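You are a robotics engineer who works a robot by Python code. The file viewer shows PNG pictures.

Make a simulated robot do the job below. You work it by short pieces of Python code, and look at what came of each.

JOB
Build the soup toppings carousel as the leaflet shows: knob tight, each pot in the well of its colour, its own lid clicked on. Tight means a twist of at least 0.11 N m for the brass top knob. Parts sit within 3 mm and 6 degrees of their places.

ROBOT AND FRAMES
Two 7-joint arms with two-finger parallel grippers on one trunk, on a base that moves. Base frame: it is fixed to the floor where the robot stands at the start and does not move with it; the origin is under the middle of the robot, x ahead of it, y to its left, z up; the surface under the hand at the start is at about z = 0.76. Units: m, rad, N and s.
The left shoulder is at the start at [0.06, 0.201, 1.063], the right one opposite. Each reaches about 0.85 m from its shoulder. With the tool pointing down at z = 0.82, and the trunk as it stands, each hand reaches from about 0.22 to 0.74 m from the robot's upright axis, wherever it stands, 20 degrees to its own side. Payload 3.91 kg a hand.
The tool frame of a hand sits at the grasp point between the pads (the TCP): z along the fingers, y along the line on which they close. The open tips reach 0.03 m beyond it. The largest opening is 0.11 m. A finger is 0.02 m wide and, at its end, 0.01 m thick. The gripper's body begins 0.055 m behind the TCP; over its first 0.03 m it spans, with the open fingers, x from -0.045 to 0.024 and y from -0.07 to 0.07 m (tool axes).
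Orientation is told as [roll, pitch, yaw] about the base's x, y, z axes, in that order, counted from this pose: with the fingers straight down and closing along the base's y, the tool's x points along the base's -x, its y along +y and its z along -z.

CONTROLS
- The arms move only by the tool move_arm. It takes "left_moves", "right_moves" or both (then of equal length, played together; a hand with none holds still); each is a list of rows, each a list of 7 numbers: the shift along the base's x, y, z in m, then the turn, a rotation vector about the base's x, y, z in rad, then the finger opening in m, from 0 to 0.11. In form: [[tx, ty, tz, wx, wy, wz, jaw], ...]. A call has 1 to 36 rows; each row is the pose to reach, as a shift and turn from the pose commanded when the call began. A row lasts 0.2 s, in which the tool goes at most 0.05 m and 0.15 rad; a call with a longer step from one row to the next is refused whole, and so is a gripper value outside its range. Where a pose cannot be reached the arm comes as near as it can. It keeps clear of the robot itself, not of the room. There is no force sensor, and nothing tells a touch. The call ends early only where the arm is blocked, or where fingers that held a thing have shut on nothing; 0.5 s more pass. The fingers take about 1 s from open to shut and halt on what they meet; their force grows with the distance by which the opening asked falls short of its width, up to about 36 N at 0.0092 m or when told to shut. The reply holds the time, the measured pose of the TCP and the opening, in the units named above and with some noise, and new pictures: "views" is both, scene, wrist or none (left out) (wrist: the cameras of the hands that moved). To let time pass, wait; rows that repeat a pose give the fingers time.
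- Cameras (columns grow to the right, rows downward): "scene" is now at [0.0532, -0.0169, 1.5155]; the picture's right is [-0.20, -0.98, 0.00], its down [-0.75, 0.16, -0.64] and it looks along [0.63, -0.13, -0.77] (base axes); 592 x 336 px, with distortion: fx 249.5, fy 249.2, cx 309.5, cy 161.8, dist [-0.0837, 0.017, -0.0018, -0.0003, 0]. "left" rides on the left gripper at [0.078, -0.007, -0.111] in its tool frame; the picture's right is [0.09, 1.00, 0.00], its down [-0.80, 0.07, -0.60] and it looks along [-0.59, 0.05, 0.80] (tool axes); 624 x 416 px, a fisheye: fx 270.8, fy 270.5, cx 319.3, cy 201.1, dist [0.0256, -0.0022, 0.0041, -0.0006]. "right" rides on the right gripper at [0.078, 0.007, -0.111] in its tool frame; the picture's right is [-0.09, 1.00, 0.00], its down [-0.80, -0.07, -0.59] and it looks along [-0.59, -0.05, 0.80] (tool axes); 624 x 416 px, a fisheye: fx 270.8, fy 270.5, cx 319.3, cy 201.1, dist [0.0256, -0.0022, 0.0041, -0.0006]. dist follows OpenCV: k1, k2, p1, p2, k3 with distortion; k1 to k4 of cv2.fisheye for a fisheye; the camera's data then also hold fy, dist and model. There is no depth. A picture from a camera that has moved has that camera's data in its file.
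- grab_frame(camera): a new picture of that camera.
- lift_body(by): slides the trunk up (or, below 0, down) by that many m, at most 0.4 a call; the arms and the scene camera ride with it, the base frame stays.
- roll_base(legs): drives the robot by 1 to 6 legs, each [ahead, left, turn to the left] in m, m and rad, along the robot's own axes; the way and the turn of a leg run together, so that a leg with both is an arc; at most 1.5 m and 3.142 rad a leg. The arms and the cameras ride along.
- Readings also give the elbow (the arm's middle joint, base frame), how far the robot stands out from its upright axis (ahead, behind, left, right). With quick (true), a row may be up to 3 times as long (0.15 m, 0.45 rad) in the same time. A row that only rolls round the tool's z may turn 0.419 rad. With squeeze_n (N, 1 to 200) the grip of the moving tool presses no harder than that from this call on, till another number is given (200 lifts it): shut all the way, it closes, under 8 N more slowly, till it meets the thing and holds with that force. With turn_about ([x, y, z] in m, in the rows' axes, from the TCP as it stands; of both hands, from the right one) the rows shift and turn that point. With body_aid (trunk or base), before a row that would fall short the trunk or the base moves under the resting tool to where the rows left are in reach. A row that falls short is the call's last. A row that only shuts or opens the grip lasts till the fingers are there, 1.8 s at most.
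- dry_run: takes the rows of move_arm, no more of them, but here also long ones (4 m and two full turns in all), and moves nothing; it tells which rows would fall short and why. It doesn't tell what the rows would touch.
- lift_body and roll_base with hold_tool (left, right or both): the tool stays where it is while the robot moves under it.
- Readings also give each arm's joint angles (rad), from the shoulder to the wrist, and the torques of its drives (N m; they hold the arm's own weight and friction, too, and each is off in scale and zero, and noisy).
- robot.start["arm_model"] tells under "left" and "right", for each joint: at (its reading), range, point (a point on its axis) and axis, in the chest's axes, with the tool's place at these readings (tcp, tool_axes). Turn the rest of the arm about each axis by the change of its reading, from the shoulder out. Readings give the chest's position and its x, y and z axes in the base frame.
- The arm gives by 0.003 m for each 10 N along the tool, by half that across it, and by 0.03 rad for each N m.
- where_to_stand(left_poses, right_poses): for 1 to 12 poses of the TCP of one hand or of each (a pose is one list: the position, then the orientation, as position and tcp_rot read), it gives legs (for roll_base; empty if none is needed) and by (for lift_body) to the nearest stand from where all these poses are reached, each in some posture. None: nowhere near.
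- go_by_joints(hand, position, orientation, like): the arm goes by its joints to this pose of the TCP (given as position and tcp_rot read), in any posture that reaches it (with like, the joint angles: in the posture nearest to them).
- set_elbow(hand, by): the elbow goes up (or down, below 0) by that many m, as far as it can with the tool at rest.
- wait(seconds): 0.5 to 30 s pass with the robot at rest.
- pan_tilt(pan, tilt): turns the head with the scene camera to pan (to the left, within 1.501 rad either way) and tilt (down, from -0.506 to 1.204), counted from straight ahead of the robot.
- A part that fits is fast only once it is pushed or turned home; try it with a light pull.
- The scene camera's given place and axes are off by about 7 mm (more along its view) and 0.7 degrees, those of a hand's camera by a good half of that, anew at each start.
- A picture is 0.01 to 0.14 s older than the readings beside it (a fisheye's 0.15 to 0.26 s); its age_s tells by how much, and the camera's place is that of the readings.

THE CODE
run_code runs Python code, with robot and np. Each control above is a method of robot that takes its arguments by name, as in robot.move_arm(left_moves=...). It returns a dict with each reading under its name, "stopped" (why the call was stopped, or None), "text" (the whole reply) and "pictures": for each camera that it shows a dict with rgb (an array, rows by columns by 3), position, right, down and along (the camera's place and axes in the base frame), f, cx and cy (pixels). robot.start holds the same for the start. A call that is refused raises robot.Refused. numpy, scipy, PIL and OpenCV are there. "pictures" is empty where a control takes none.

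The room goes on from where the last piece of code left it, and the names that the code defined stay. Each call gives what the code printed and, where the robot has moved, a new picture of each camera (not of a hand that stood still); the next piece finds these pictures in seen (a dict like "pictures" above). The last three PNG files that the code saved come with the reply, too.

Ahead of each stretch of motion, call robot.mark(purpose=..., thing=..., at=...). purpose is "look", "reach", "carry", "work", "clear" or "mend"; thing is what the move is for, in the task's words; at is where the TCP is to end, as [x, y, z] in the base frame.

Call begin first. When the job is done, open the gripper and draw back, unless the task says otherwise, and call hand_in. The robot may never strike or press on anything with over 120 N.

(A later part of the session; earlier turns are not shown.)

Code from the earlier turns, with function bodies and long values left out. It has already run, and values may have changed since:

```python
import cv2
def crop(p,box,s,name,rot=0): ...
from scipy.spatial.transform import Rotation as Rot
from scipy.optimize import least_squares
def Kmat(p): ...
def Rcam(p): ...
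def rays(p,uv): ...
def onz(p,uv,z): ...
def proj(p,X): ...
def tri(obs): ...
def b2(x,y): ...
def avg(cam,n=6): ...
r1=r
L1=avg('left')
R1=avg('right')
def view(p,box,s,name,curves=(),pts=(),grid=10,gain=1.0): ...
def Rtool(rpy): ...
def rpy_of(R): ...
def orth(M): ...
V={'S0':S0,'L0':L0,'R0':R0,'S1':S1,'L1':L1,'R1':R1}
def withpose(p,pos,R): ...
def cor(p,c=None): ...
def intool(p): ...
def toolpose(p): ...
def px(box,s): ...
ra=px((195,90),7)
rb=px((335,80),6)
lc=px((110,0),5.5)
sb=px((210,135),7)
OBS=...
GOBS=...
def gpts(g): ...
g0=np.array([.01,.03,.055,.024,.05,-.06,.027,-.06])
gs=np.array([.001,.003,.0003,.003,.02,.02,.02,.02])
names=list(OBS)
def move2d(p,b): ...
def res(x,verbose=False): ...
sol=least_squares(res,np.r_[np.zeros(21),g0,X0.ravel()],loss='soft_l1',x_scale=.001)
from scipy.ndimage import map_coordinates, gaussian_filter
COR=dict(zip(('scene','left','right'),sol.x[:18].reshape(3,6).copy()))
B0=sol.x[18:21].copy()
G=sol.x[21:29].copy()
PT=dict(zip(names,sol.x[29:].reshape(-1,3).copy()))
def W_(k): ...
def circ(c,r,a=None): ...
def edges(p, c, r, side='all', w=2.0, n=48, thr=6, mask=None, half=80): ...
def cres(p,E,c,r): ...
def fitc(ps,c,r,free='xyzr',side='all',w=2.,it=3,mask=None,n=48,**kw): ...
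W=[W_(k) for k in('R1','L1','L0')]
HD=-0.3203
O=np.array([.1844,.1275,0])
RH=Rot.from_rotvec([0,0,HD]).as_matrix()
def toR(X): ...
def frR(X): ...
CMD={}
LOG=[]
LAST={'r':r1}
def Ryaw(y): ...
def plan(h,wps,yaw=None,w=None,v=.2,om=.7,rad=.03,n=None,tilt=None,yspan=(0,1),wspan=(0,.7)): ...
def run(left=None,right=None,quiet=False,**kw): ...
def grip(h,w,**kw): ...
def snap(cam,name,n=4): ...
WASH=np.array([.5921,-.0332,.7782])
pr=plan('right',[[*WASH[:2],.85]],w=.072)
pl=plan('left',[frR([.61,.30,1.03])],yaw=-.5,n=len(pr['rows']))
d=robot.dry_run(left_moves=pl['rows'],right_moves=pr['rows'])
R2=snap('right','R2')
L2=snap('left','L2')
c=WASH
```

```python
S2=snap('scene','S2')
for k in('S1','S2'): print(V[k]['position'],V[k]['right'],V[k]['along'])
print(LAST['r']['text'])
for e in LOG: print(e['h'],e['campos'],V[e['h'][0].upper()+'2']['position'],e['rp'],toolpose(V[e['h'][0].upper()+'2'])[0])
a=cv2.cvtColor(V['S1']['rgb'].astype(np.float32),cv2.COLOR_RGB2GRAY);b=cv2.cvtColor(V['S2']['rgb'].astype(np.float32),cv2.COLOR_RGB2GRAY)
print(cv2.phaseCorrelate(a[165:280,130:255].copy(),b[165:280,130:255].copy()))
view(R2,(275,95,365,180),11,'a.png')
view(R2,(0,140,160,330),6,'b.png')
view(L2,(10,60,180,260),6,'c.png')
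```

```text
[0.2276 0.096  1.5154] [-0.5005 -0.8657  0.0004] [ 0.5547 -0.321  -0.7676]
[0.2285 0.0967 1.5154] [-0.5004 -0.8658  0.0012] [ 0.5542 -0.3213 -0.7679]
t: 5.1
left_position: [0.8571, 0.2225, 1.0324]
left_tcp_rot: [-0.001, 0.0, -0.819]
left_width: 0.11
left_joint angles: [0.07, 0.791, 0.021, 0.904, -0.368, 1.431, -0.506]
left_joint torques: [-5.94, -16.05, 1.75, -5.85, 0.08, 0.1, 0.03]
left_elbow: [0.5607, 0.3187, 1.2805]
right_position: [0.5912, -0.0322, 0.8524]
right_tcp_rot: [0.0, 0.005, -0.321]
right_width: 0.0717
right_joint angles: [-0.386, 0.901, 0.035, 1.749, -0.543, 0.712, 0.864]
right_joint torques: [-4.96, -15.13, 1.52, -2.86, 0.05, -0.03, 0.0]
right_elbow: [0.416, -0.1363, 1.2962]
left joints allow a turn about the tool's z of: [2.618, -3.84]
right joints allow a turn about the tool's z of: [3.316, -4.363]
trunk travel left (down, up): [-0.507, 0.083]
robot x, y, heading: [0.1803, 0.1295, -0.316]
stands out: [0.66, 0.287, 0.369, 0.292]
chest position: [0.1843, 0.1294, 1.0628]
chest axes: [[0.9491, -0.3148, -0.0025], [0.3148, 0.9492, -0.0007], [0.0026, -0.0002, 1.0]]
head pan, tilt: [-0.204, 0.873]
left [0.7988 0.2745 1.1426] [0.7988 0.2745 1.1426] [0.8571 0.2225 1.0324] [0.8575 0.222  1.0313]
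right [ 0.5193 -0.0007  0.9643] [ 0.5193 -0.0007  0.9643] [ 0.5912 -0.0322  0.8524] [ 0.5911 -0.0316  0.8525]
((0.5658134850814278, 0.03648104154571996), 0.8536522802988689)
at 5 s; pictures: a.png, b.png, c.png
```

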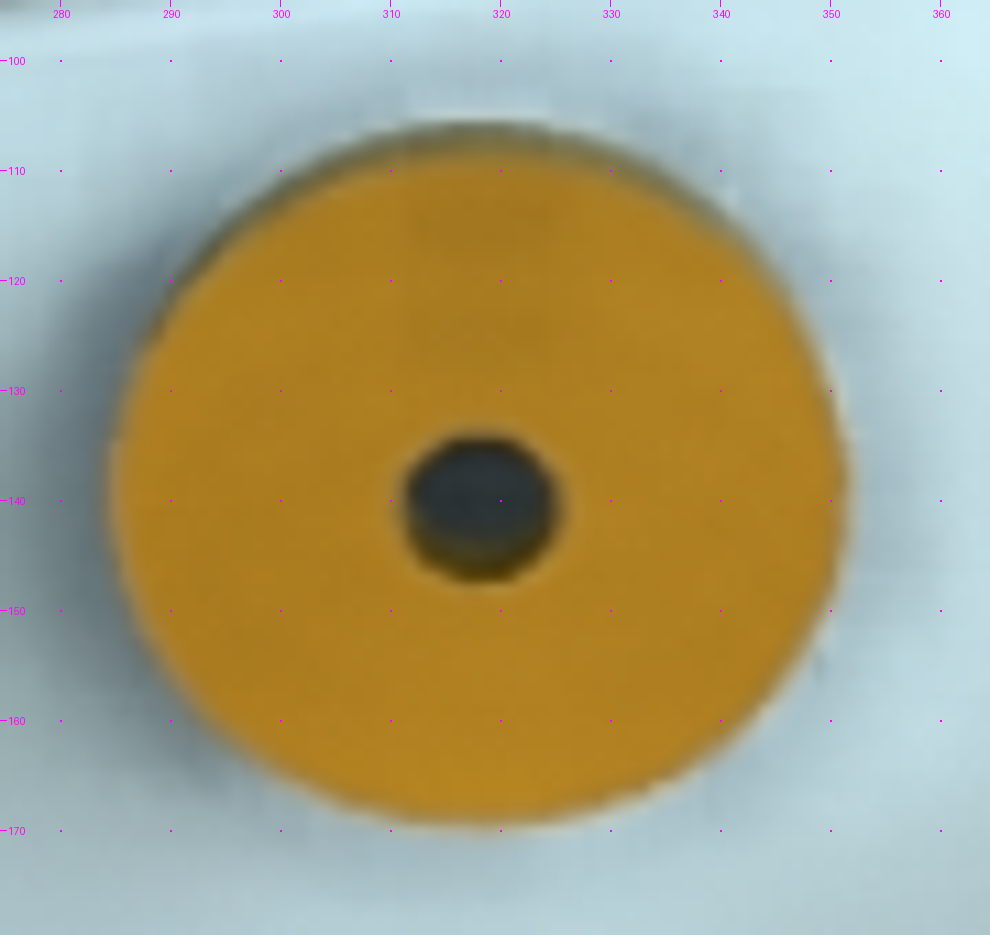

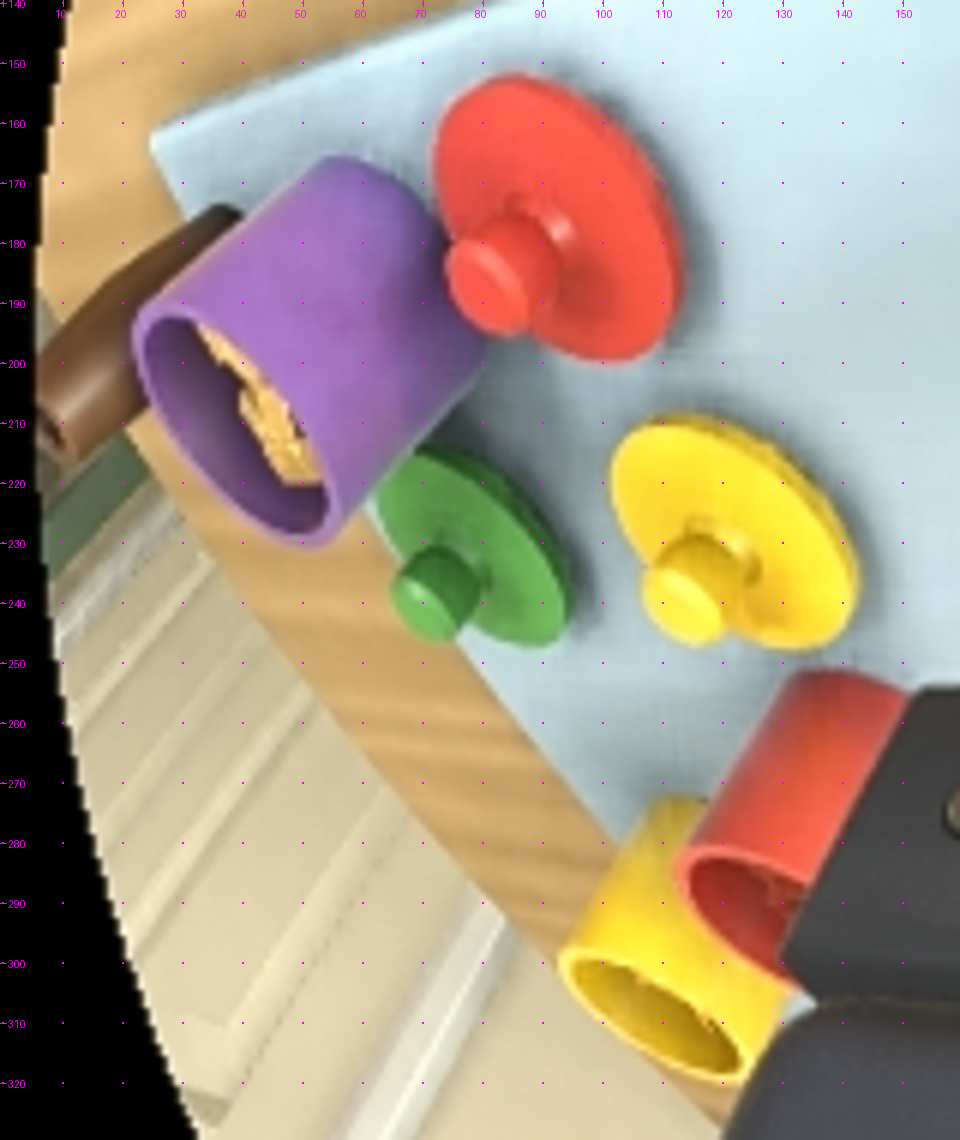

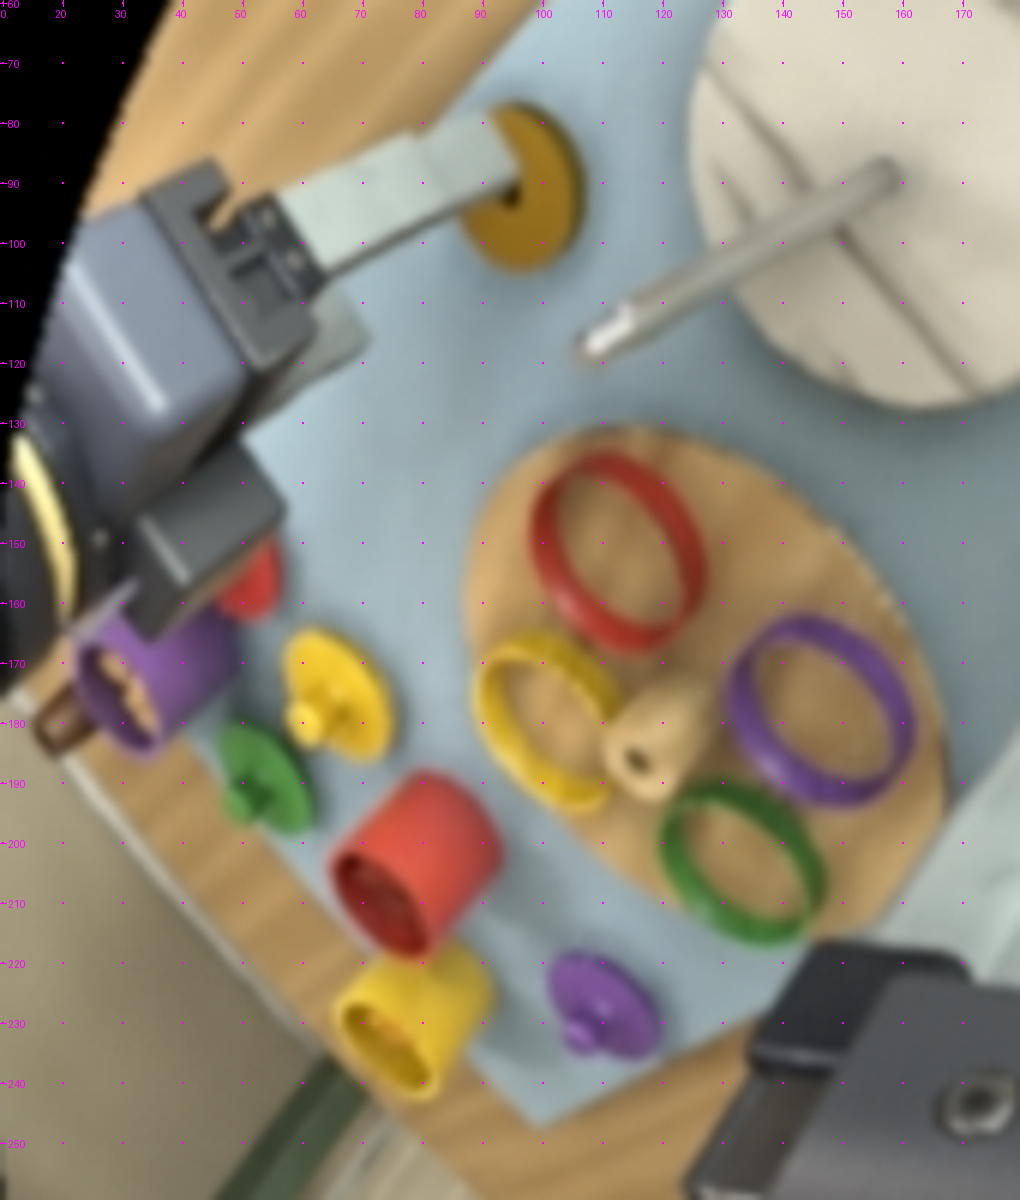

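```python
a2=px((230,40),4);b2_=px((100,0),4);wa=px((275,95),11);r2=px((0,140),6);l2=px((10,60),6)
OBS['washer'].update(R2=wa(481,509))
OBS['mFL'].update(R2=a2(1329,215));OBS['mFR'].update(R2=r2(147,141))
OBS['mBL'].update(L2=b2_(732,638));OBS['mBR'].update(L2=l2(540,1129))
OBS['hub'].update(L2=l2(638,761));OBS['rodfoot'].update(L2=l2(884,176),R2=a2(942,702));OBS['rodtop'].update(L2=l2(589,347))
OBS['ppot'].update(R2=r2(235,427),L2=l2(119,697));OBS['ypot'].update(R2=r2(656,1017),L2=l2(387,1047));OBS['rpot'].update(L2=l2(381,903))
CIR={}   # name -> dict(x=[cx,cy,cz,r],E={view:edge points})
def addcirc(name,views,c,r,**kw):
    x=fitc([W_(v) for v in views],c,r,**kw); CIR[name]=dict(x=x,E={v:E for v,E in zip(views,fitc.E) if len(E)>3}); print(name,x,fitc.q); return x
def bundle(verbose=True):
    global B0,G
    names=list(OBS);cn=list(CIR)
    X0=np.array([PT[n] if n in PT else tri([(W_(v),uv) for v,uv in OBS[n].items()])[0] for n in names])
    used={v for n in names for v in OBS[n]}|{v for n in cn for v in CIR[n]['E']}
    def res(x,vb=False):
        C=dict(zip(('scene','left','right'),x[:18].reshape(3,6)));b=x[18:21];g=x[21:29];X=x[29:29+3*len(names)].reshape(-1,3);Y=x[29+3*len(names):].reshape(-1,4)
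        out=[C['scene']/[.005,.005,.008,.008,.008,.008],C['left']/[.003,.003,.004,.005,.005,.005],C['right']/[.003,.003,.004,.005,.005,.005],b/.0005,(g-g0)/gs]
        W={k:cor(move2d(V[k],b) if k in('S0','L0','R0') else V[k],C[V[k]['cam']]) for k in used}
        for n,Xn in zip(names,X):
            e={v:proj(W[v],Xn)-uv for v,uv in OBS[n].items()}; out+=[q/.4 for q in e.values()]
            if vb: print(n,Xn,{k:np.round(q,1).tolist() for k,q in e.items()})
        for n,y in zip(cn,Y):
            e={v:cres(W[v],E,y[:3],y[3]) for v,E in CIR[n]['E'].items()}; out+=[q/.9 for q in e.values()]
            if vb: print(n,y,{k:round(float(np.median(abs(q))),2) for k,q in e.items()})
        zm=[X[names.index(n)][2] for n in ('mFL','mFR','mBL','mBR')]; out.append((zm-np.mean(zm))/.0003); out.append((X[2]-X[3])[:2]/.0003)
        for h in('left','right'):
            e=proj(cor(intool(V[h[0].upper()+'1']),C[h]),gpts(g))-np.array(GOBS[h]); out.append(e.ravel()/.6)
        return np.concatenate(out)
    x0=np.r_[COR['scene'],COR['left'],COR['right'],B0,G,X0.ravel(),np.ravel([CIR[n]['x'] for n in cn])]
    s=least_squares(res,x0,loss='soft_l1',x_scale=.001,max_nfev=15); x=s.x
    for k,c in zip(('scene','left','right'),x[:18].reshape(3,6)): COR[k]=c.copy()
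    B0=x[18:21].copy();G=x[21:29].copy()
    PT.update(zip(names,x[29:29+3*len(names)].reshape(-1,3).copy()))
    for n,y in zip(cn,x[29+3*len(names):].reshape(-1,4)): CIR[n]['x']=y.copy()
    res(x,verbose);print(x[:18].reshape(3,6),B0,G)
    print('sd',np.sqrt(np.diag(np.linalg.inv(s.jac.T@s.jac)))[6:32])
addcirc('wtop',['R1','R2'],WASH,.0245,side='far',half=110)
addcirc('whole',['R1','R2'],WASH,.005)
addcirc('pin',['R1','R2'],PT['ppot'],.022)
addcirc('yin',['R1','R2','L1','L2'],PT['ypot'],.022)
addcirc('rin',['R1','L1','L2'],PT['rpot'],.022)
addcirc('hubtop',['R1','L1','L2'],PT['hub'],.0144,side='far',half=110)
bundle()
```

```text
wtop [ 0.5915 -0.0337  0.7788  0.0243] (48, 0.12)
whole [ 0.5915 -0.0337  0.7793  0.0052] (96, 0.1)
pin [ 0.5112 -0.3123  0.82    0.0235] (89, 0.11)
yin [ 0.6692 -0.3845  0.8189  0.0232] (171, 0.3)
rin [ 0.653  -0.296   0.8167  0.0235] (144, 0.2)
hubtop [ 0.7186 -0.147   0.8059  0.0143] (72, 0.2)
washer [ 0.5912 -0.0333  0.7804] {'R1': [-0.0, 0.2], 'L1': [-0.2, -0.1], 'S1': [-0.1, -0.1], 'L0': [0.5, -0.1], 'S0': [0.3, -0.1], 'R2': [0.0, -0.0]}
hub [ 0.7176 -0.1462  0.8079] {'R1': [-0.1, 0.1], 'L1': [-0.2, -0.2], 'S1': [-0.2, 0.1], 'L0': [0.6, 0.0], 'S0': [0.1, -0.1], 'L2': [0.0, 0.1]}
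rodfoot [0.6938 0.0603 0.7959] {'R1': [-0.0, 0.4], 'L1': [0.0, 0.2], 'S1': [-0.3, -0.4], 'L0': [0.7, 0.1], 'S0': [0.0, -0.1], 'L2': [0.0, -0.2], 'R2': [-0.2, -0.0]}
rodtop [0.694  0.0603 0.9086] {'R1': [0.2, 0.5], 'L1': [-0.2, -0.9], 'S1': [0.3, -0.0], 'L0': [0.3, -0.1], 'S0': [0.5, 0.2], 'L2': [-0.0, 0.0]}
sleeve [ 0.483  -0.3527  0.8358] {'R1': [0.0, -0.0], 'S1': [-0.1, 0.1], 'S0': [0.2, -0.2]}
mFL [0.6239 0.1869 0.7705] {'R1': [0.1, -0.5], 'L1': [0.1, -0.4], 'S1': [-0.4, 0.2], 'L0': [-0.0, 0.8], 'S0': [0.0, -0.0], 'R0': [-0.1, -0.3], 'R2': [-0.3, 0.3]}
mFR [ 0.4519 -0.3644  0.7705] {'R1': [0.0, 0.0], 'S1': [-0.4, -0.3], 'L0': [0.9, -0.0], 'S0': [0.2, 0.3], 'R0': [-0.2, 0.3], 'R2': [-0.3, -0.1]}
mBL [0.9075 0.0977 0.7705] {'R1': [-0.1, -0.4], 'L1': [0.1, 0.1], 'S1': [-0.3, 0.3], 'S0': [0.5, -0.2], 'L2': [-0.0, 0.1]}
mBR [ 0.7343 -0.4527  0.7704] {'R1': [0.3, -0.1], 'L1': [-0.1, 0.1], 'L2': [-0.4, 0.4]}
ppot [ 0.5119 -0.3109  0.8195] {'R1': [0.0, 0.1], 'L1': [0.8, -1.0], 'S1': [-0.1, -0.3], 'L0': [0.6, 0.2], 'S0': [0.3, 0.2], 'R0': [-0.2, 0.3], 'R2': [-0.1, -0.1], 'L2': [-0.5, 0.2]}
rpot [ 0.6519 -0.2941  0.8193] {'R1': [0.0, 0.2], 'L1': [-0.3, -0.6], 'S1': [-0.4, -0.3], 'L0': [0.6, -0.1], 'R0': [-0.1, -0.2], 'L2': [0.1, 0.6]}
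ypot [ 0.6699 -0.3831  0.8188] {'R1': [-0.1, 0.2], 'L1': [-0.2, -0.4], 'L0': [0.9, -0.4], 'R2': [0.1, 0.1], 'L2': [-0.0, 0.4]}
gpot [0.8312 0.0205 0.8196] {'L1': [-0.2, 0.2], 'S1': [-0.3, 0.4], 'S0': [-0.0, 0.2]}
ywell [ 0.676  -0.1886  0.7909] {'R1': [0.1, 0.1], 'S1': [-0.1, 0.3], 'S0': [0.4, -0.0]}
wtop [ 0.591  -0.0333  0.7807  0.024 ] {'R1': 0.13, 'R2': 0.13}
whole [ 0.5911 -0.0333  0.7809  0.0051] {'R1': 0.1, 'R2': 0.14}
pin [ 0.5122 -0.312   0.8197  0.0235] {'R1': 0.12, 'R2': 0.15}
yin [ 0.6701 -0.3836  0.8189  0.023 ] {'R1': 0.17, 'R2': 0.15, 'L1': 0.32, 'L2': 0.39}
rin [ 0.6523 -0.2944  0.8193  0.0233] {'R1': 0.17, 'L1': 0.2, 'L2': 0.2}
hubtop [ 0.7182 -0.1462  0.8073  0.0144] {'R1': 0.13, 'L1': 0.11, 'L2': 0.23}
[[ 0.0001  0.0005 -0.0017 -0.0141  0.0056  0.0067]
 [-0.0018  0.0014  0.0004 -0.0068 -0.0002 -0.0025]
 [-0.0012 -0.0013  0.004   0.0009  0.0019 -0.0029]] [0.0008 0.0006 0.0005] [ 0.0096  0.0288  0.0551  0.0226  0.0455 -0.0638  0.0249 -0.0638]
sd [0.0003 0.0013 0.0018 0.0011 0.0009 0.0011 0.0002 0.0013 0.0018 0.0012 0.0009 0.0011 0.0004 0.0005 0.0006 0.0002 0.0021 0.0003 0.0014 0.0011 0.0024
 0.0006 0.0024 0.0006 0.0004 0.0024]
at 5 s; pictures: none, as the robot has not moved
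```

```python
R2=W_('R2');c=CIR['wtop']['x']
print('washer bottom',fitc([R2],[*c[:2],.773],c[3],free='z',side='near',half=40,w=1.2),fitc.q)
c=CIR['pin']['x'];print('pot outer',fitc([R2,W_('R1')],c[:3],.0255,free='r',side='far',w=1),fitc.q)
print('pot bottom',fitc([R2,W_('R1'),W_('R0')],[*c[:2],.772],.025,free='zr',side='near',half=70),fitc.q)
c=CIR['rin']['x'];print('pot bottom',fitc([W_(k) for k in('R1','R0','L1','L2')],[*c[:2],.772],.025,free='zr',side='near',half=70),fitc.q)
print('base bottom',fitc([R2,W_('R1')],[.694,.0603,.772],.063,free='zr',side=np.linspace(-10,75,24)),fitc.q)
c=CIR['wtop']['x']
view(R2,(275,95,365,180),11,'a.png',curves=[circ(c[:3],c[3]),circ([*c[:2],.7735],c[3]),circ(c[:3],.005),circ([*c[:2],.7735],.005)])
```

```text
washer bottom [ 0.591  -0.0333  0.7733  0.024 ] (24, 0.1)
pot outer [ 0.5122 -0.312   0.8197  0.027 ] (34, 0.1)
pot bottom [ 0.5122 -0.312   0.7727  0.0265] (64, 0.2)
pot bottom [ 0.6523 -0.2944  0.7733  0.0265] (96, 0.19)
base bottom [0.694  0.0603 0.7753 0.0617] (36, 0.22)
at 5 s; pictures: a.png
```

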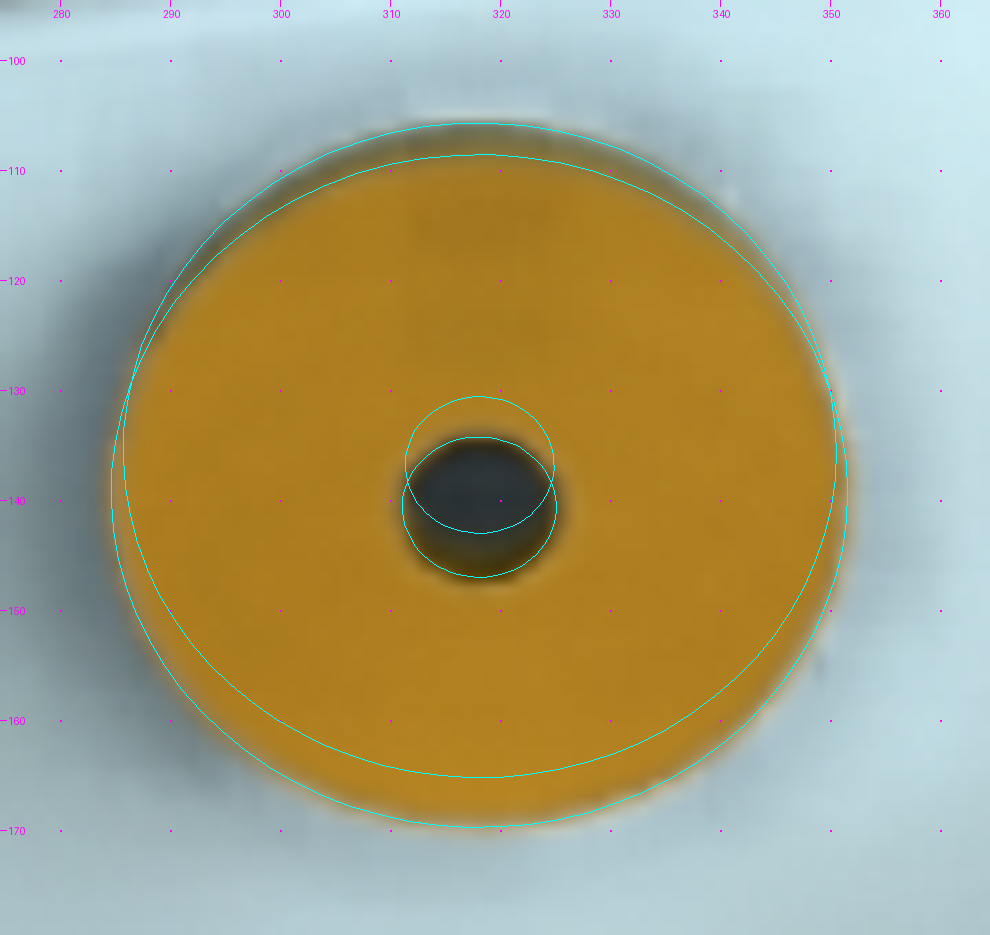

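```python
ZM=.7735
def Rl(yaw,pitch=0): return Rtool([0,pitch,HD+yaw])
def planR(h,wps,R=None,comp=True,**kw):
    c=CMD[h]; wps=[np.array(q,float) for q in wps]
    if comp and 'mp' in c: wps=[q-(c['mp']-c['p']) for q in wps]
    tilt=None if R is None else Rot.from_matrix(R@(c['mR'] if comp=='full' else c['R']).T).as_rotvec()
    return plan(h,wps,tilt=tilt,**kw)
def dry(h,poses):
    c=CMD[h]; rows=[[*(np.array(p)-c['p']),*Rot.from_matrix(R@c['R'].T).as_rotvec(),c['w']] for p,R in poses]
    print(robot.dry_run(**{h+'_moves':np.array(rows).tolist()})['text'])
TH=np.radians(26);CORNER=np.array([-.0096,0,.0288])
def leanpose(xy,zc,yaw,off=.0025):
    R=Rl(yaw,TH); fw=np.array([np.cos(HD+yaw),np.sin(HD+yaw),0])
    return np.array([*xy[:2],zc])+off*fw-R@CORNER,R
WASH=CIR['whole']['x'][:3].copy();ROD=PT['rodtop'].copy();HUB=CIR['hubtop']['x'][:3].copy()
dry('right',[leanpose(WASH,ZM+.001,-.2),leanpose(WASH,.92,-.3),leanpose(ROD,.925,-.4),leanpose(ROD,.797,-.4),leanpose(ROD,.925,-.4),leanpose(HUB,.85,-.5),leanpose(HUB,.793,-.5),leanpose(HUB,.95,-.5),leanpose(ROD,.95,-.5)])
```

```text
every row is in reach
at 5 s; pictures: scene
```

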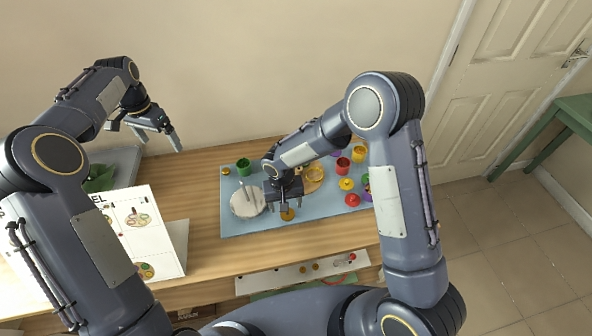

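```python
YW=-.4
p,R=leanpose(WASH,ZM+.007,YW)
robot.mark(purpose="reach",thing="brass washer",at=(p-[0,0,.006]).tolist())
run(right=planR('right',[p],R,w=.064,v=.1,om=.6))
R3=snap('right','R3');L3=snap('left','L3')
def pads(h,w=None):
    c=CMD[h]; w=LAST['r'][h+'_width'] if w is None else w
    return [c['mp']+np.array([[.0096,s*w/2,-.02],[.0096,s*w/2,G[1]],[-.0096,s*w/2,G[1]],[-.0096,s*w/2,-.02]])@c['mR'].T for s in(1,-1)]
print(fitc([R3],WASH,.024,free='xyz'),fitc.q,fitc([R3],WASH,.0051,free='xyr'),fitc.q)
view(R3,(220,110,430,260),6,'a.png',curves=[circ(WASH,.024),circ(WASH,.005)]+pads('right'))
view(L3,(50,50,170,150),9,'b.png',curves=[circ(WASH,.024)]+pads('right'))
```

```text
right t 7.3 cmd [ 0.597  -0.0392  0.8081] err mm [-0.8  2.5  0.8] rot err [0.0037 0.0037 0.0008] w 0.0638 
   q [-0.138, 1.127, 0.136, 1.428, -0.202, 1.047, 0.841] tau [-6.06, -17.31, 2.39, -2.53, 0.32, 0.22, -0.04] chest [0.1844, 0.1292, 1.0628]
[ 0.5908 -0.0329  0.7793  0.024 ] (48, 0.11) [ 0.5907 -0.0325  0.7809  0.0051] (48, 0.15)
at 7 s; pictures: scene, right, a.png, b.png
```

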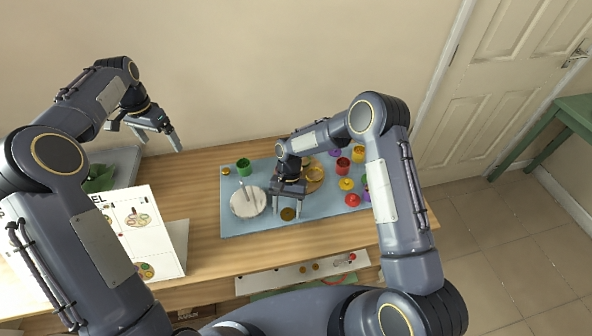

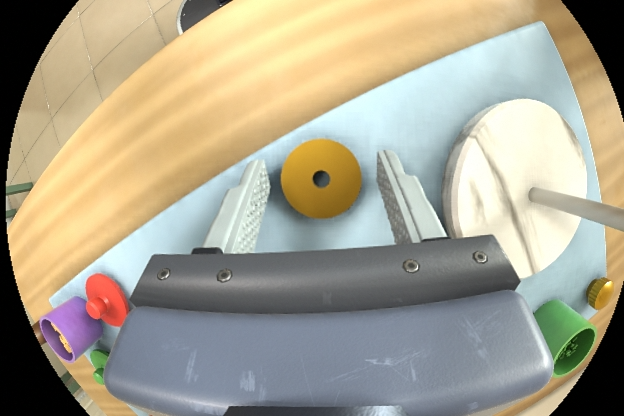

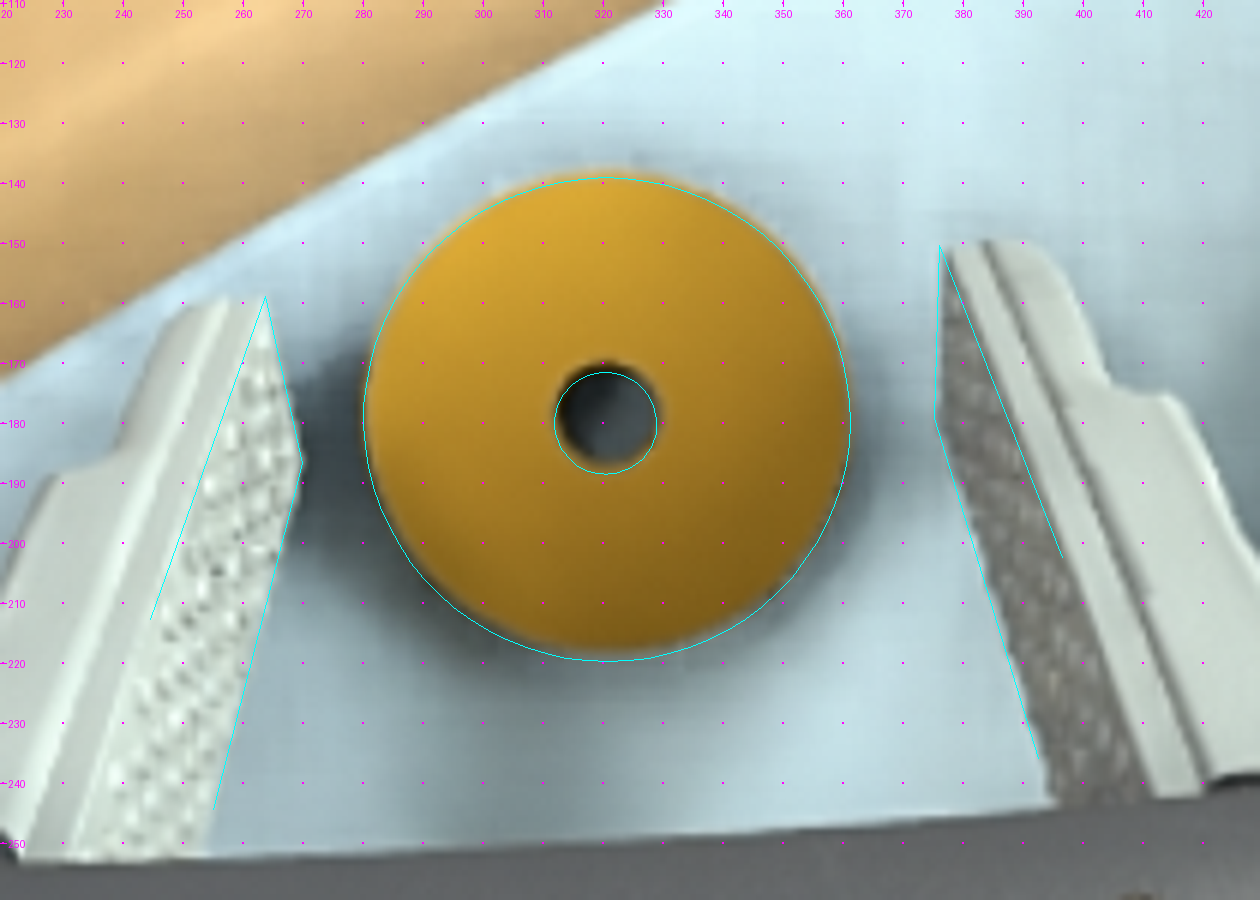

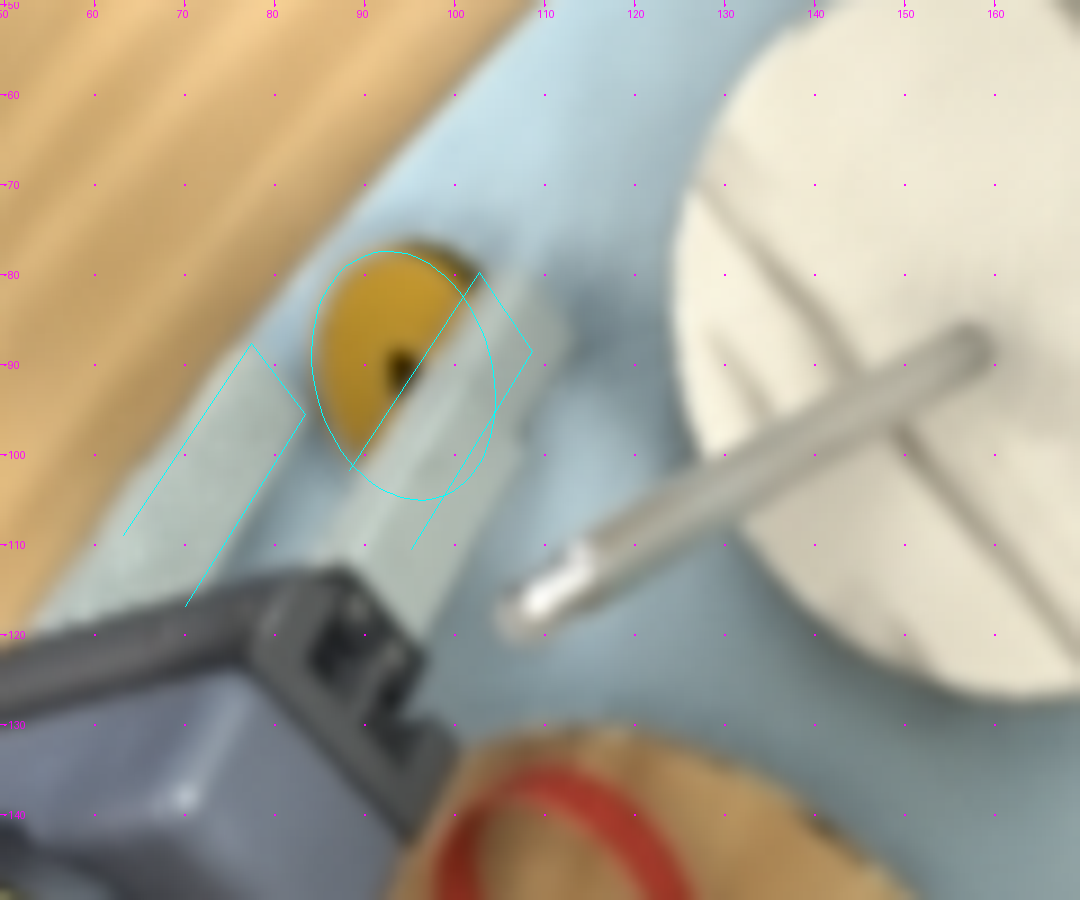

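```python
def addview(name,v,**kw):
    x=CIR[name]['x']; y=fitc([W_(v)],x[:3],x[3],free='xy',**kw); CIR[name]['E'][v]=fitc.E[0]; print(name,v,np.round((y-x)*1e3,1),fitc.q)
addview('wtop','R3');addview('whole','R3');addview('pin','R3',w=3)
addcirc('gin',['R3','L1'],PT['gpot'],.0233,w=2.5)
bundle()
R3=W_('R3')
view(R3,(430,80,624,380),4.5,'a.png',curves=[circ(PT['rodfoot'],.0045),circ(CIR['gin']['x'][:3],.0233),np.array([PT['rodfoot']+[0,0,z] for z in np.linspace(0,.11,12)])])
```

```text
wtop R3 [-0.1  0.4  0.   0. ] (48, 0.34)
whole R3 [-0.4  0.8  0.   0. ] (48, 0.2)
pin R3 [0.1 4.6 0.  0. ] (43, 0.49)
gin [0.8309 0.0207 0.8209 0.0235] (96, 0.2)
washer [ 0.5911 -0.0333  0.783 ] {'R1': [0.0, 0.1], 'L1': [-0.1, -0.2], 'S1': [-0.1, -0.1], 'L0': [0.7, -0.1], 'S0': [0.3, -0.0], 'R2': [-0.1, 0.1]}
hub [ 0.7173 -0.1465  0.811 ] {'R1': [-0.1, 0.1], 'L1': [-0.3, -0.3], 'S1': [-0.2, 0.1], 'L0': [0.6, 0.0], 'S0': [0.1, -0.1], 'L2': [0.0, 0.2]}
rodfoot [0.6935 0.0601 0.7987] {'R1': [0.1, 0.3], 'L1': [0.1, 0.1], 'S1': [-0.3, -0.4], 'L0': [0.8, 0.0], 'S0': [0.0, -0.1], 'L2': [0.1, -0.2], 'R2': [-0.3, 0.0]}
rodtop [0.6937 0.0602 0.9114] {'R1': [0.3, 0.4], 'L1': [-0.2, -0.9], 'S1': [0.3, -0.1], 'L0': [0.4, -0.2], 'S0': [0.5, 0.2], 'L2': [0.0, 0.1]}
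sleeve [ 0.4828 -0.3531  0.8383] {'R1': [0.0, -0.0], 'S1': [-0.1, 0.1], 'S0': [0.2, -0.2]}
mFL [0.6236 0.1867 0.7733] {'R1': [0.3, -0.6], 'L1': [0.0, -0.6], 'S1': [-0.4, 0.2], 'L0': [-0.1, 0.7], 'S0': [0.1, -0.1], 'R0': [0.0, -0.3], 'R2': [-0.3, 0.4]}
mFR [ 0.4515 -0.3647  0.7734] {'R1': [0.0, -0.1], 'S1': [-0.4, -0.2], 'L0': [0.9, -0.0], 'S0': [0.3, 0.3], 'R0': [-0.2, 0.3], 'R2': [-0.2, -0.1]}
mBL [0.9074 0.0974 0.7734] {'R1': [-0.0, -0.4], 'L1': [0.1, -0.0], 'S1': [-0.3, 0.3], 'S0': [0.5, -0.2], 'L2': [0.0, 0.2]}
mBR [ 0.7342 -0.4535  0.7733] {'R1': [0.2, -0.2], 'L1': [-0.1, 0.1], 'L2': [-0.2, 0.3]}
ppot [ 0.5114 -0.311   0.8226] {'R1': [-0.0, 0.0], 'L1': [0.7, -1.1], 'S1': [-0.1, -0.3], 'L0': [0.6, 0.2], 'S0': [0.3, 0.2], 'R0': [-0.2, 0.3], 'R2': [-0.1, -0.1], 'L2': [-0.5, 0.2]}
rpot [ 0.6515 -0.2943  0.8225] {'R1': [0.0, 0.1], 'L1': [-0.4, -0.6], 'S1': [-0.4, -0.3], 'L0': [0.6, -0.0], 'R0': [-0.1, -0.2], 'L2': [0.1, 0.6]}
ypot [ 0.6695 -0.3832  0.8221] {'R1': [-0.1, 0.2], 'L1': [-0.2, -0.4], 'L0': [0.9, -0.4], 'R2': [0.1, 0.1], 'L2': [-0.0, 0.3]}
gpot [0.8311 0.0202 0.8226] {'L1': [-0.2, 0.2], 'S1': [-0.3, 0.4], 'S0': [-0.0, 0.2]}
ywell [ 0.6759 -0.1889  0.7938] {'R1': [0.1, 0.1], 'S1': [-0.1, 0.3], 'S0': [0.4, -0.0]}
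wtop [ 0.5915 -0.0335  0.7821  0.024 ] {'R1': 0.19, 'R2': 0.13, 'R3': 0.14}
whole [ 0.5914 -0.0332  0.7824  0.0051] {'R1': 0.07, 'R2': 0.24, 'R3': 0.15}
pin [ 0.5119 -0.3123  0.8222  0.0235] {'R1': 0.16, 'R2': 0.2, 'R3': 0.66}
yin [ 0.6697 -0.3838  0.8222  0.023 ] {'R1': 0.19, 'R2': 0.15, 'L1': 0.32, 'L2': 0.4}
rin [ 0.652  -0.2946  0.8225  0.0234] {'R1': 0.19, 'L1': 0.23, 'L2': 0.19}
hubtop [ 0.718  -0.1465  0.8104  0.0144] {'R1': 0.13, 'L1': 0.13, 'L2': 0.23}
gin [0.831  0.0202 0.8238 0.0234] {'R3': 0.15, 'L1': 0.2}
[[-0.0001  0.0001 -0.0042 -0.0125  0.0063  0.0068]
 [-0.0019  0.0026 -0.0022 -0.008  -0.0007 -0.0025]
 [-0.001  -0.0001  0.0015 -0.0003  0.0007 -0.003 ]] [0.0005 0.0007 0.0006] [ 0.0096  0.0266  0.0553  0.022   0.0463 -0.0658  0.0254 -0.0657]
sd [0.0002 0.0004 0.0006 0.001  0.0009 0.001  0.0002 0.0004 0.0005 0.0012 0.0008 0.001  0.0004 0.0005 0.0007 0.0002 0.0007 0.0003 0.0013 0.0011 0.0012
 0.0006 0.0012 0.0005 0.0003 0.001 ]
at 7 s; pictures: a.png
```

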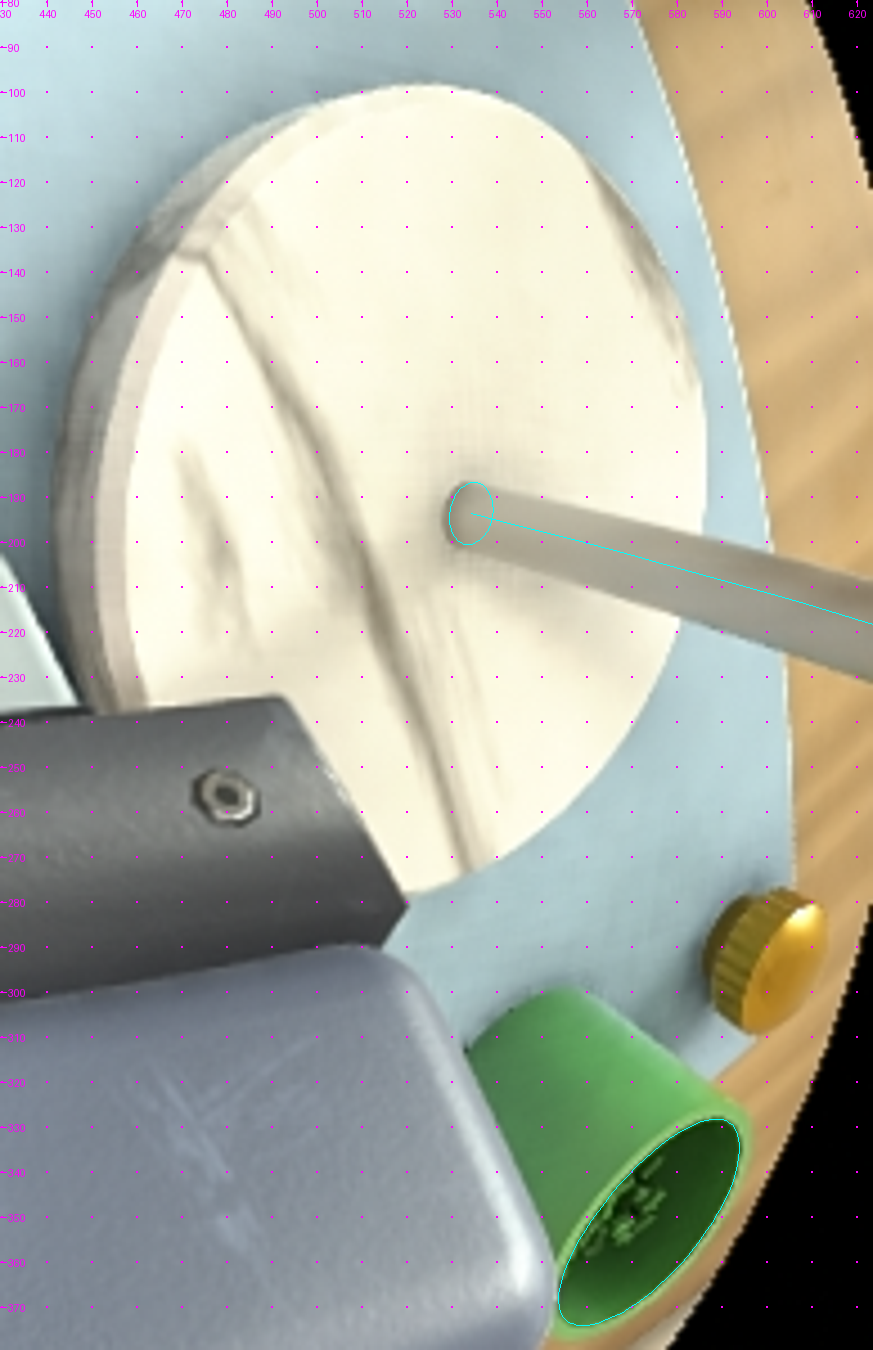

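```python
del CIR['pin']['E']['R3']
bundle(False)
def report():
    print({n:PT[n] for n in('washer','rodfoot','rodtop','sleeve','mFL')}); print({n:c['x'] for n,c in CIR.items()})
report()
R3=W_('R3');R2=W_('R2')
c=CIR['wtop']['x']
print('washer bottom',fitc([R2],[*c[:2],.775],c[3],free='z',side='near',half=40,w=1.2),fitc.q)
c=CIR['rin']['x'];print('pot bottom',fitc([W_(k) for k in('R1','R0','L1','L2')],[*c[:2],.775],.0265,free='zr',side='near',half=70),fitc.q)
print(fitc([R3],WASH,.024,free='xyz'),fitc([R3],CIR['wtop']['x'][:3],.024,free='xyr'))
c=CMD['right'];print('corner',c['mp']+c['mR']@[-.0096,0,G[1]])
```

```text
[[-0.     -0.0003 -0.0031 -0.013   0.0059  0.0065]
 [-0.0019  0.0028 -0.0013 -0.0073 -0.0004 -0.0026]
 [-0.001   0.0001  0.0024  0.0003  0.0015 -0.0033]] [0.0007 0.0005 0.0005] [ 0.0096  0.0263  0.055   0.0218  0.046  -0.0655  0.0252 -0.0655]
sd [0.0002 0.0004 0.0006 0.001  0.0009 0.001  0.0002 0.0003 0.0006 0.0012 0.0009 0.001  0.0004 0.0005 0.0006 0.0002 0.0007 0.0002 0.0013 0.0011 0.0012
 0.0006 0.0012 0.0005 0.0003 0.0011]
{'washer': array([ 0.5915, -0.0334,  0.7825]), 'rodfoot': array([0.6939, 0.0601, 0.7982]), 'rodtop': array([0.6941, 0.0601, 0.9109]), 'sleeve': array([ 0.4833, -0.353 ,  0.8379]), 'mFL': array([0.624 , 0.1866, 0.7728])}
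{'wtop': array([ 0.5917, -0.0335,  0.7824,  0.0239]), 'whole': array([ 0.5916, -0.0333,  0.7826,  0.0051]), 'pin': array([ 0.5125, -0.3121,  0.822 ,  0.0235]), 'yin': array([ 0.6703, -0.3837,  0.8214,  0.023 ]), 'rin': array([ 0.6525, -0.2945,  0.8218,  0.0233]), 'hubtop': array([ 0.7184, -0.1464,  0.8097,  0.0144]), 'gin': array([0.8315, 0.0201, 0.8228, 0.0235])}
washer bottom [ 0.5917 -0.0335  0.7733  0.0239] (24, 0.1)
pot bottom [ 0.6525 -0.2945  0.7757  0.0264] (96, 0.2)
[ 0.5917 -0.0336  0.7812  0.024 ] [ 0.5917 -0.0335  0.7824  0.0238]
corner [ 0.594  -0.0347  0.781 ]
at 7 s; pictures: none, as the robot has not moved
```

```python
ZM=.775;CORNER=np.array([-.0096,0,G[1]]);WASH=np.array([.5917,-.0335,.782])
c=CMD['right'];fw=np.array([np.cos(HD+YW),np.sin(HD+YW),0])
p=np.array([*WASH[:2],ZM+.001])+.0025*fw-c['mR']@CORNER
run(right=planR('right',[p],n=2))
print('corner',c['mp']+c['mR']@CORNER)
if c['mp'][2]-p[2]<.0008:
    grip('right',0.0,squeeze_n=22)
R4=snap('right','R4')
print(fitc([R4],WASH,.0051,free='xyr'),fitc.q)
view(R4,(220,110,430,260),5,'a.png',curves=[circ(WASH,.024),circ(WASH,.005)]+pads('right'))
```

```text
right t 8.0 cmd [ 0.5966 -0.0397  0.8031] err mm [-1.1  1.9  3. ] rot err [0.0036 0.004  0.0009] w 0.0637 
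   q [-0.134, 1.138, 0.134, 1.422, -0.202, 1.042, 0.836] tau [-4.53, -14.74, 1.06, -3.25, -0.22, -0.38, -0.05] chest [0.1838, 0.1294, 1.063]
corner [ 0.5932 -0.0358  0.7782]
[ 0.5913 -0.0344  0.782   0.0051] (48, 0.2)
at 8 s; pictures: scene, right, a.png
```

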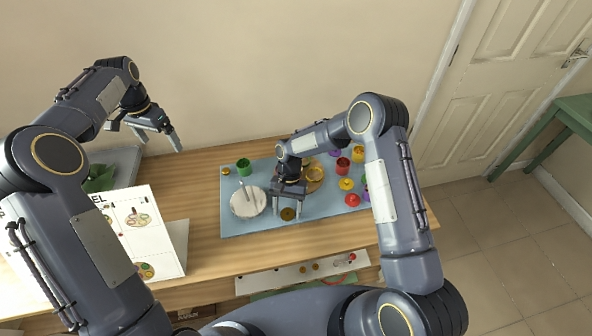

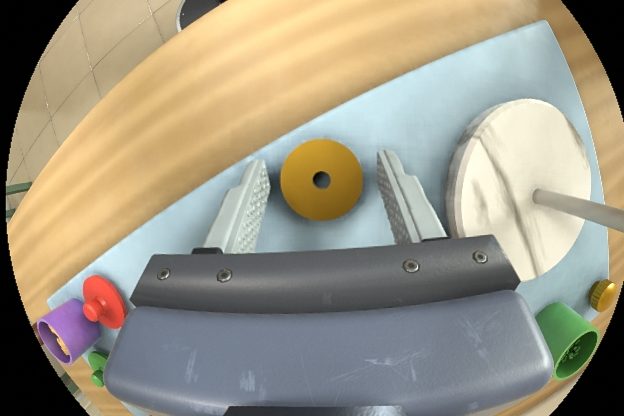

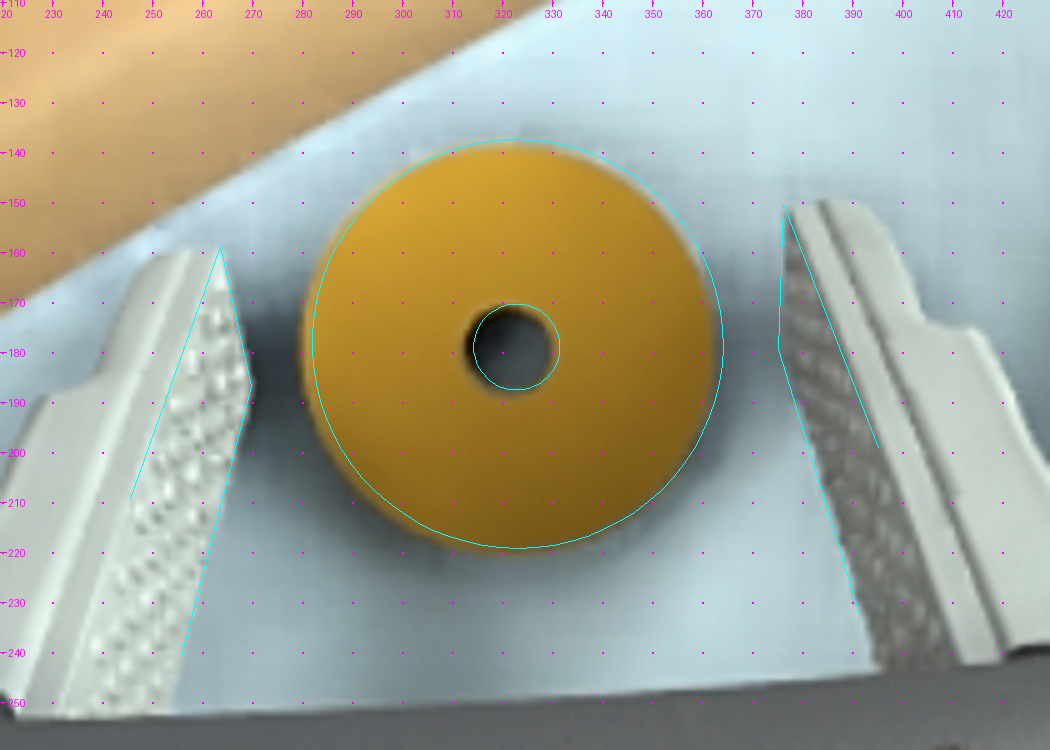

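```python
d=.0012*fw+[0,0,.0027]
run(right=dict(rows=[[*d,0,0,0,.06],[*d,0,0,0,0.0]],dy=0),squeeze_n=22)
R4=snap('right','R4')
print('corner',c['mp']+c['mR']@CORNER)
print(fitc([R4],WASH,.0051,free='xyr'),fitc.q)
view(R4,(220,110,430,260),5,'a.png',curves=[circ(WASH,.024),circ(WASH,.005)]+pads('right'))
```

```text
right t 9.3 cmd [ 0.5975 -0.0405  0.8058] err mm [-0.4  1.4  1.9] rot err [0.0008 0.0013 0.0018] w 0.0439 
   q [-0.138, 1.133, 0.131, 1.422, -0.204, 1.044, 0.836] tau [-6.13, -16.48, 2.69, -2.99, 0.47, 0.32, 0.01] chest [0.1844, 0.1292, 1.0628]
corner [ 0.5949 -0.0372  0.7798]
[ 0.5922 -0.0341  0.782   0.0052] (48, 0.13)
at 9 s; pictures: scene, right, a.png
```

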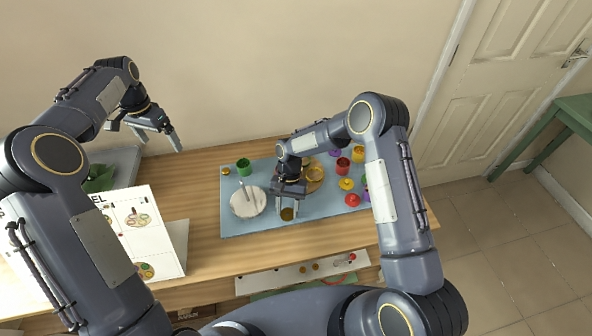

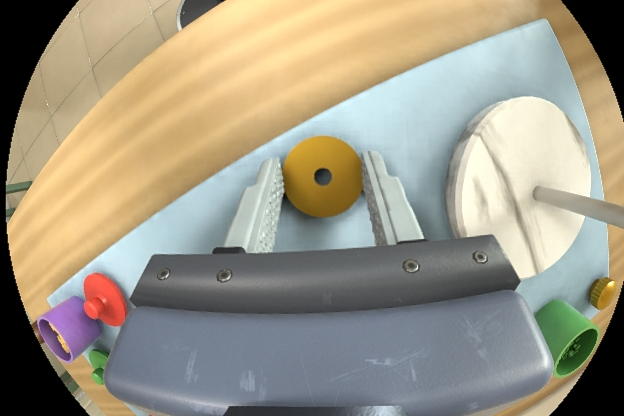

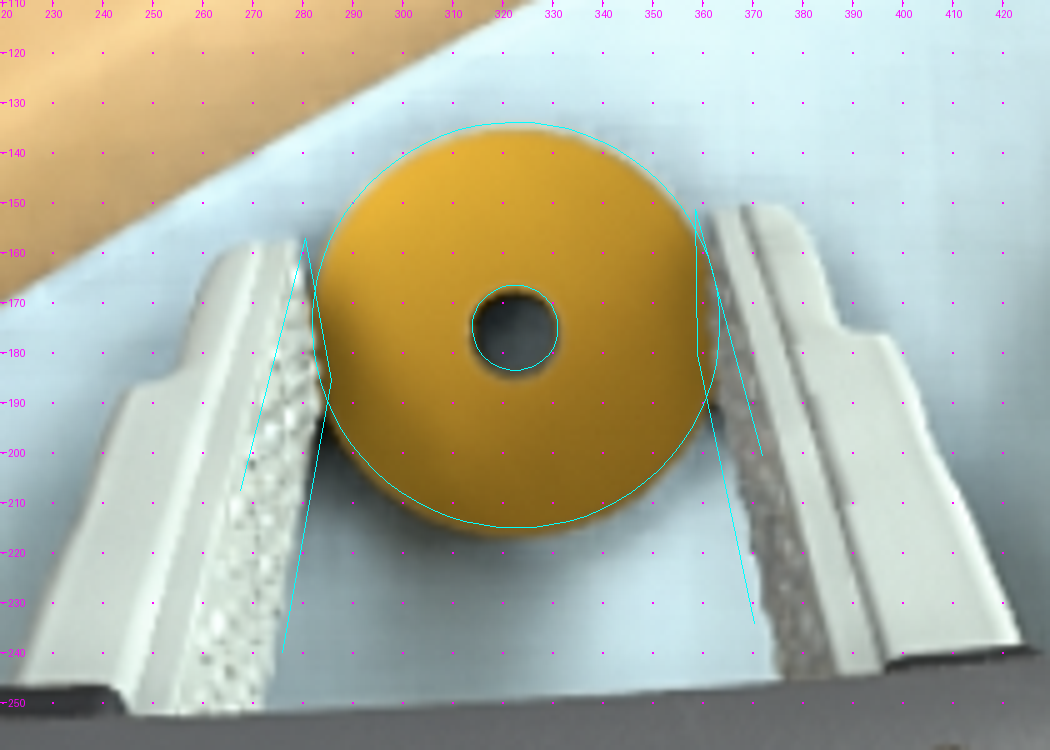

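```python
def inhand(h,X): c=CMD[h]; return c['mR'].T@(np.array(X)-c['mp'])
def held(h,x): c=CMD[h]; return c['mp']+c['mR']@x
HW=inhand('right',fitc([R4],WASH,.0051,free='xy')[:3]);RG=c['mR'].copy();print(HW)
robot.mark(purpose="carry",thing="brass washer",at=(np.array([.694,.060,.8055])-RG@HW).tolist())
run(right=plan('right',[c['p']+[0,0,.025]],n=3))
R5=snap('right','R5')
X=held('right',HW);print(X,fitc([R5],X,.0238,free='xyz',w=3),fitc.q,fitc([R5],X,.0051,free='xy'))
view(R5,(220,110,430,260),5,'a.png',curves=[circ(X,.024),circ(X,.005)])
```

```text
[-0.005   0.0006  0.0261]
right t 10.4 cmd [ 0.5975 -0.0405  0.8308] err mm [-0.6 -0.4  1. ] rot err [-0.0005  0.0023  0.001 ] w 0.044 
   q [-0.147, 1.08, 0.138, 1.433, -0.194, 1.087, 0.843] tau [-6.49, -16.82, 2.63, -3.3, 0.5, 0.44, 0.04] chest [0.1845, 0.1292, 1.0628]
[ 0.5921 -0.0359  0.8061] [ 0.5914 -0.0359  0.8082  0.0238] (42, 0.11) [ 0.5914 -0.0358  0.8061  0.0051]
at 10 s; pictures: scene, right, a.png
```

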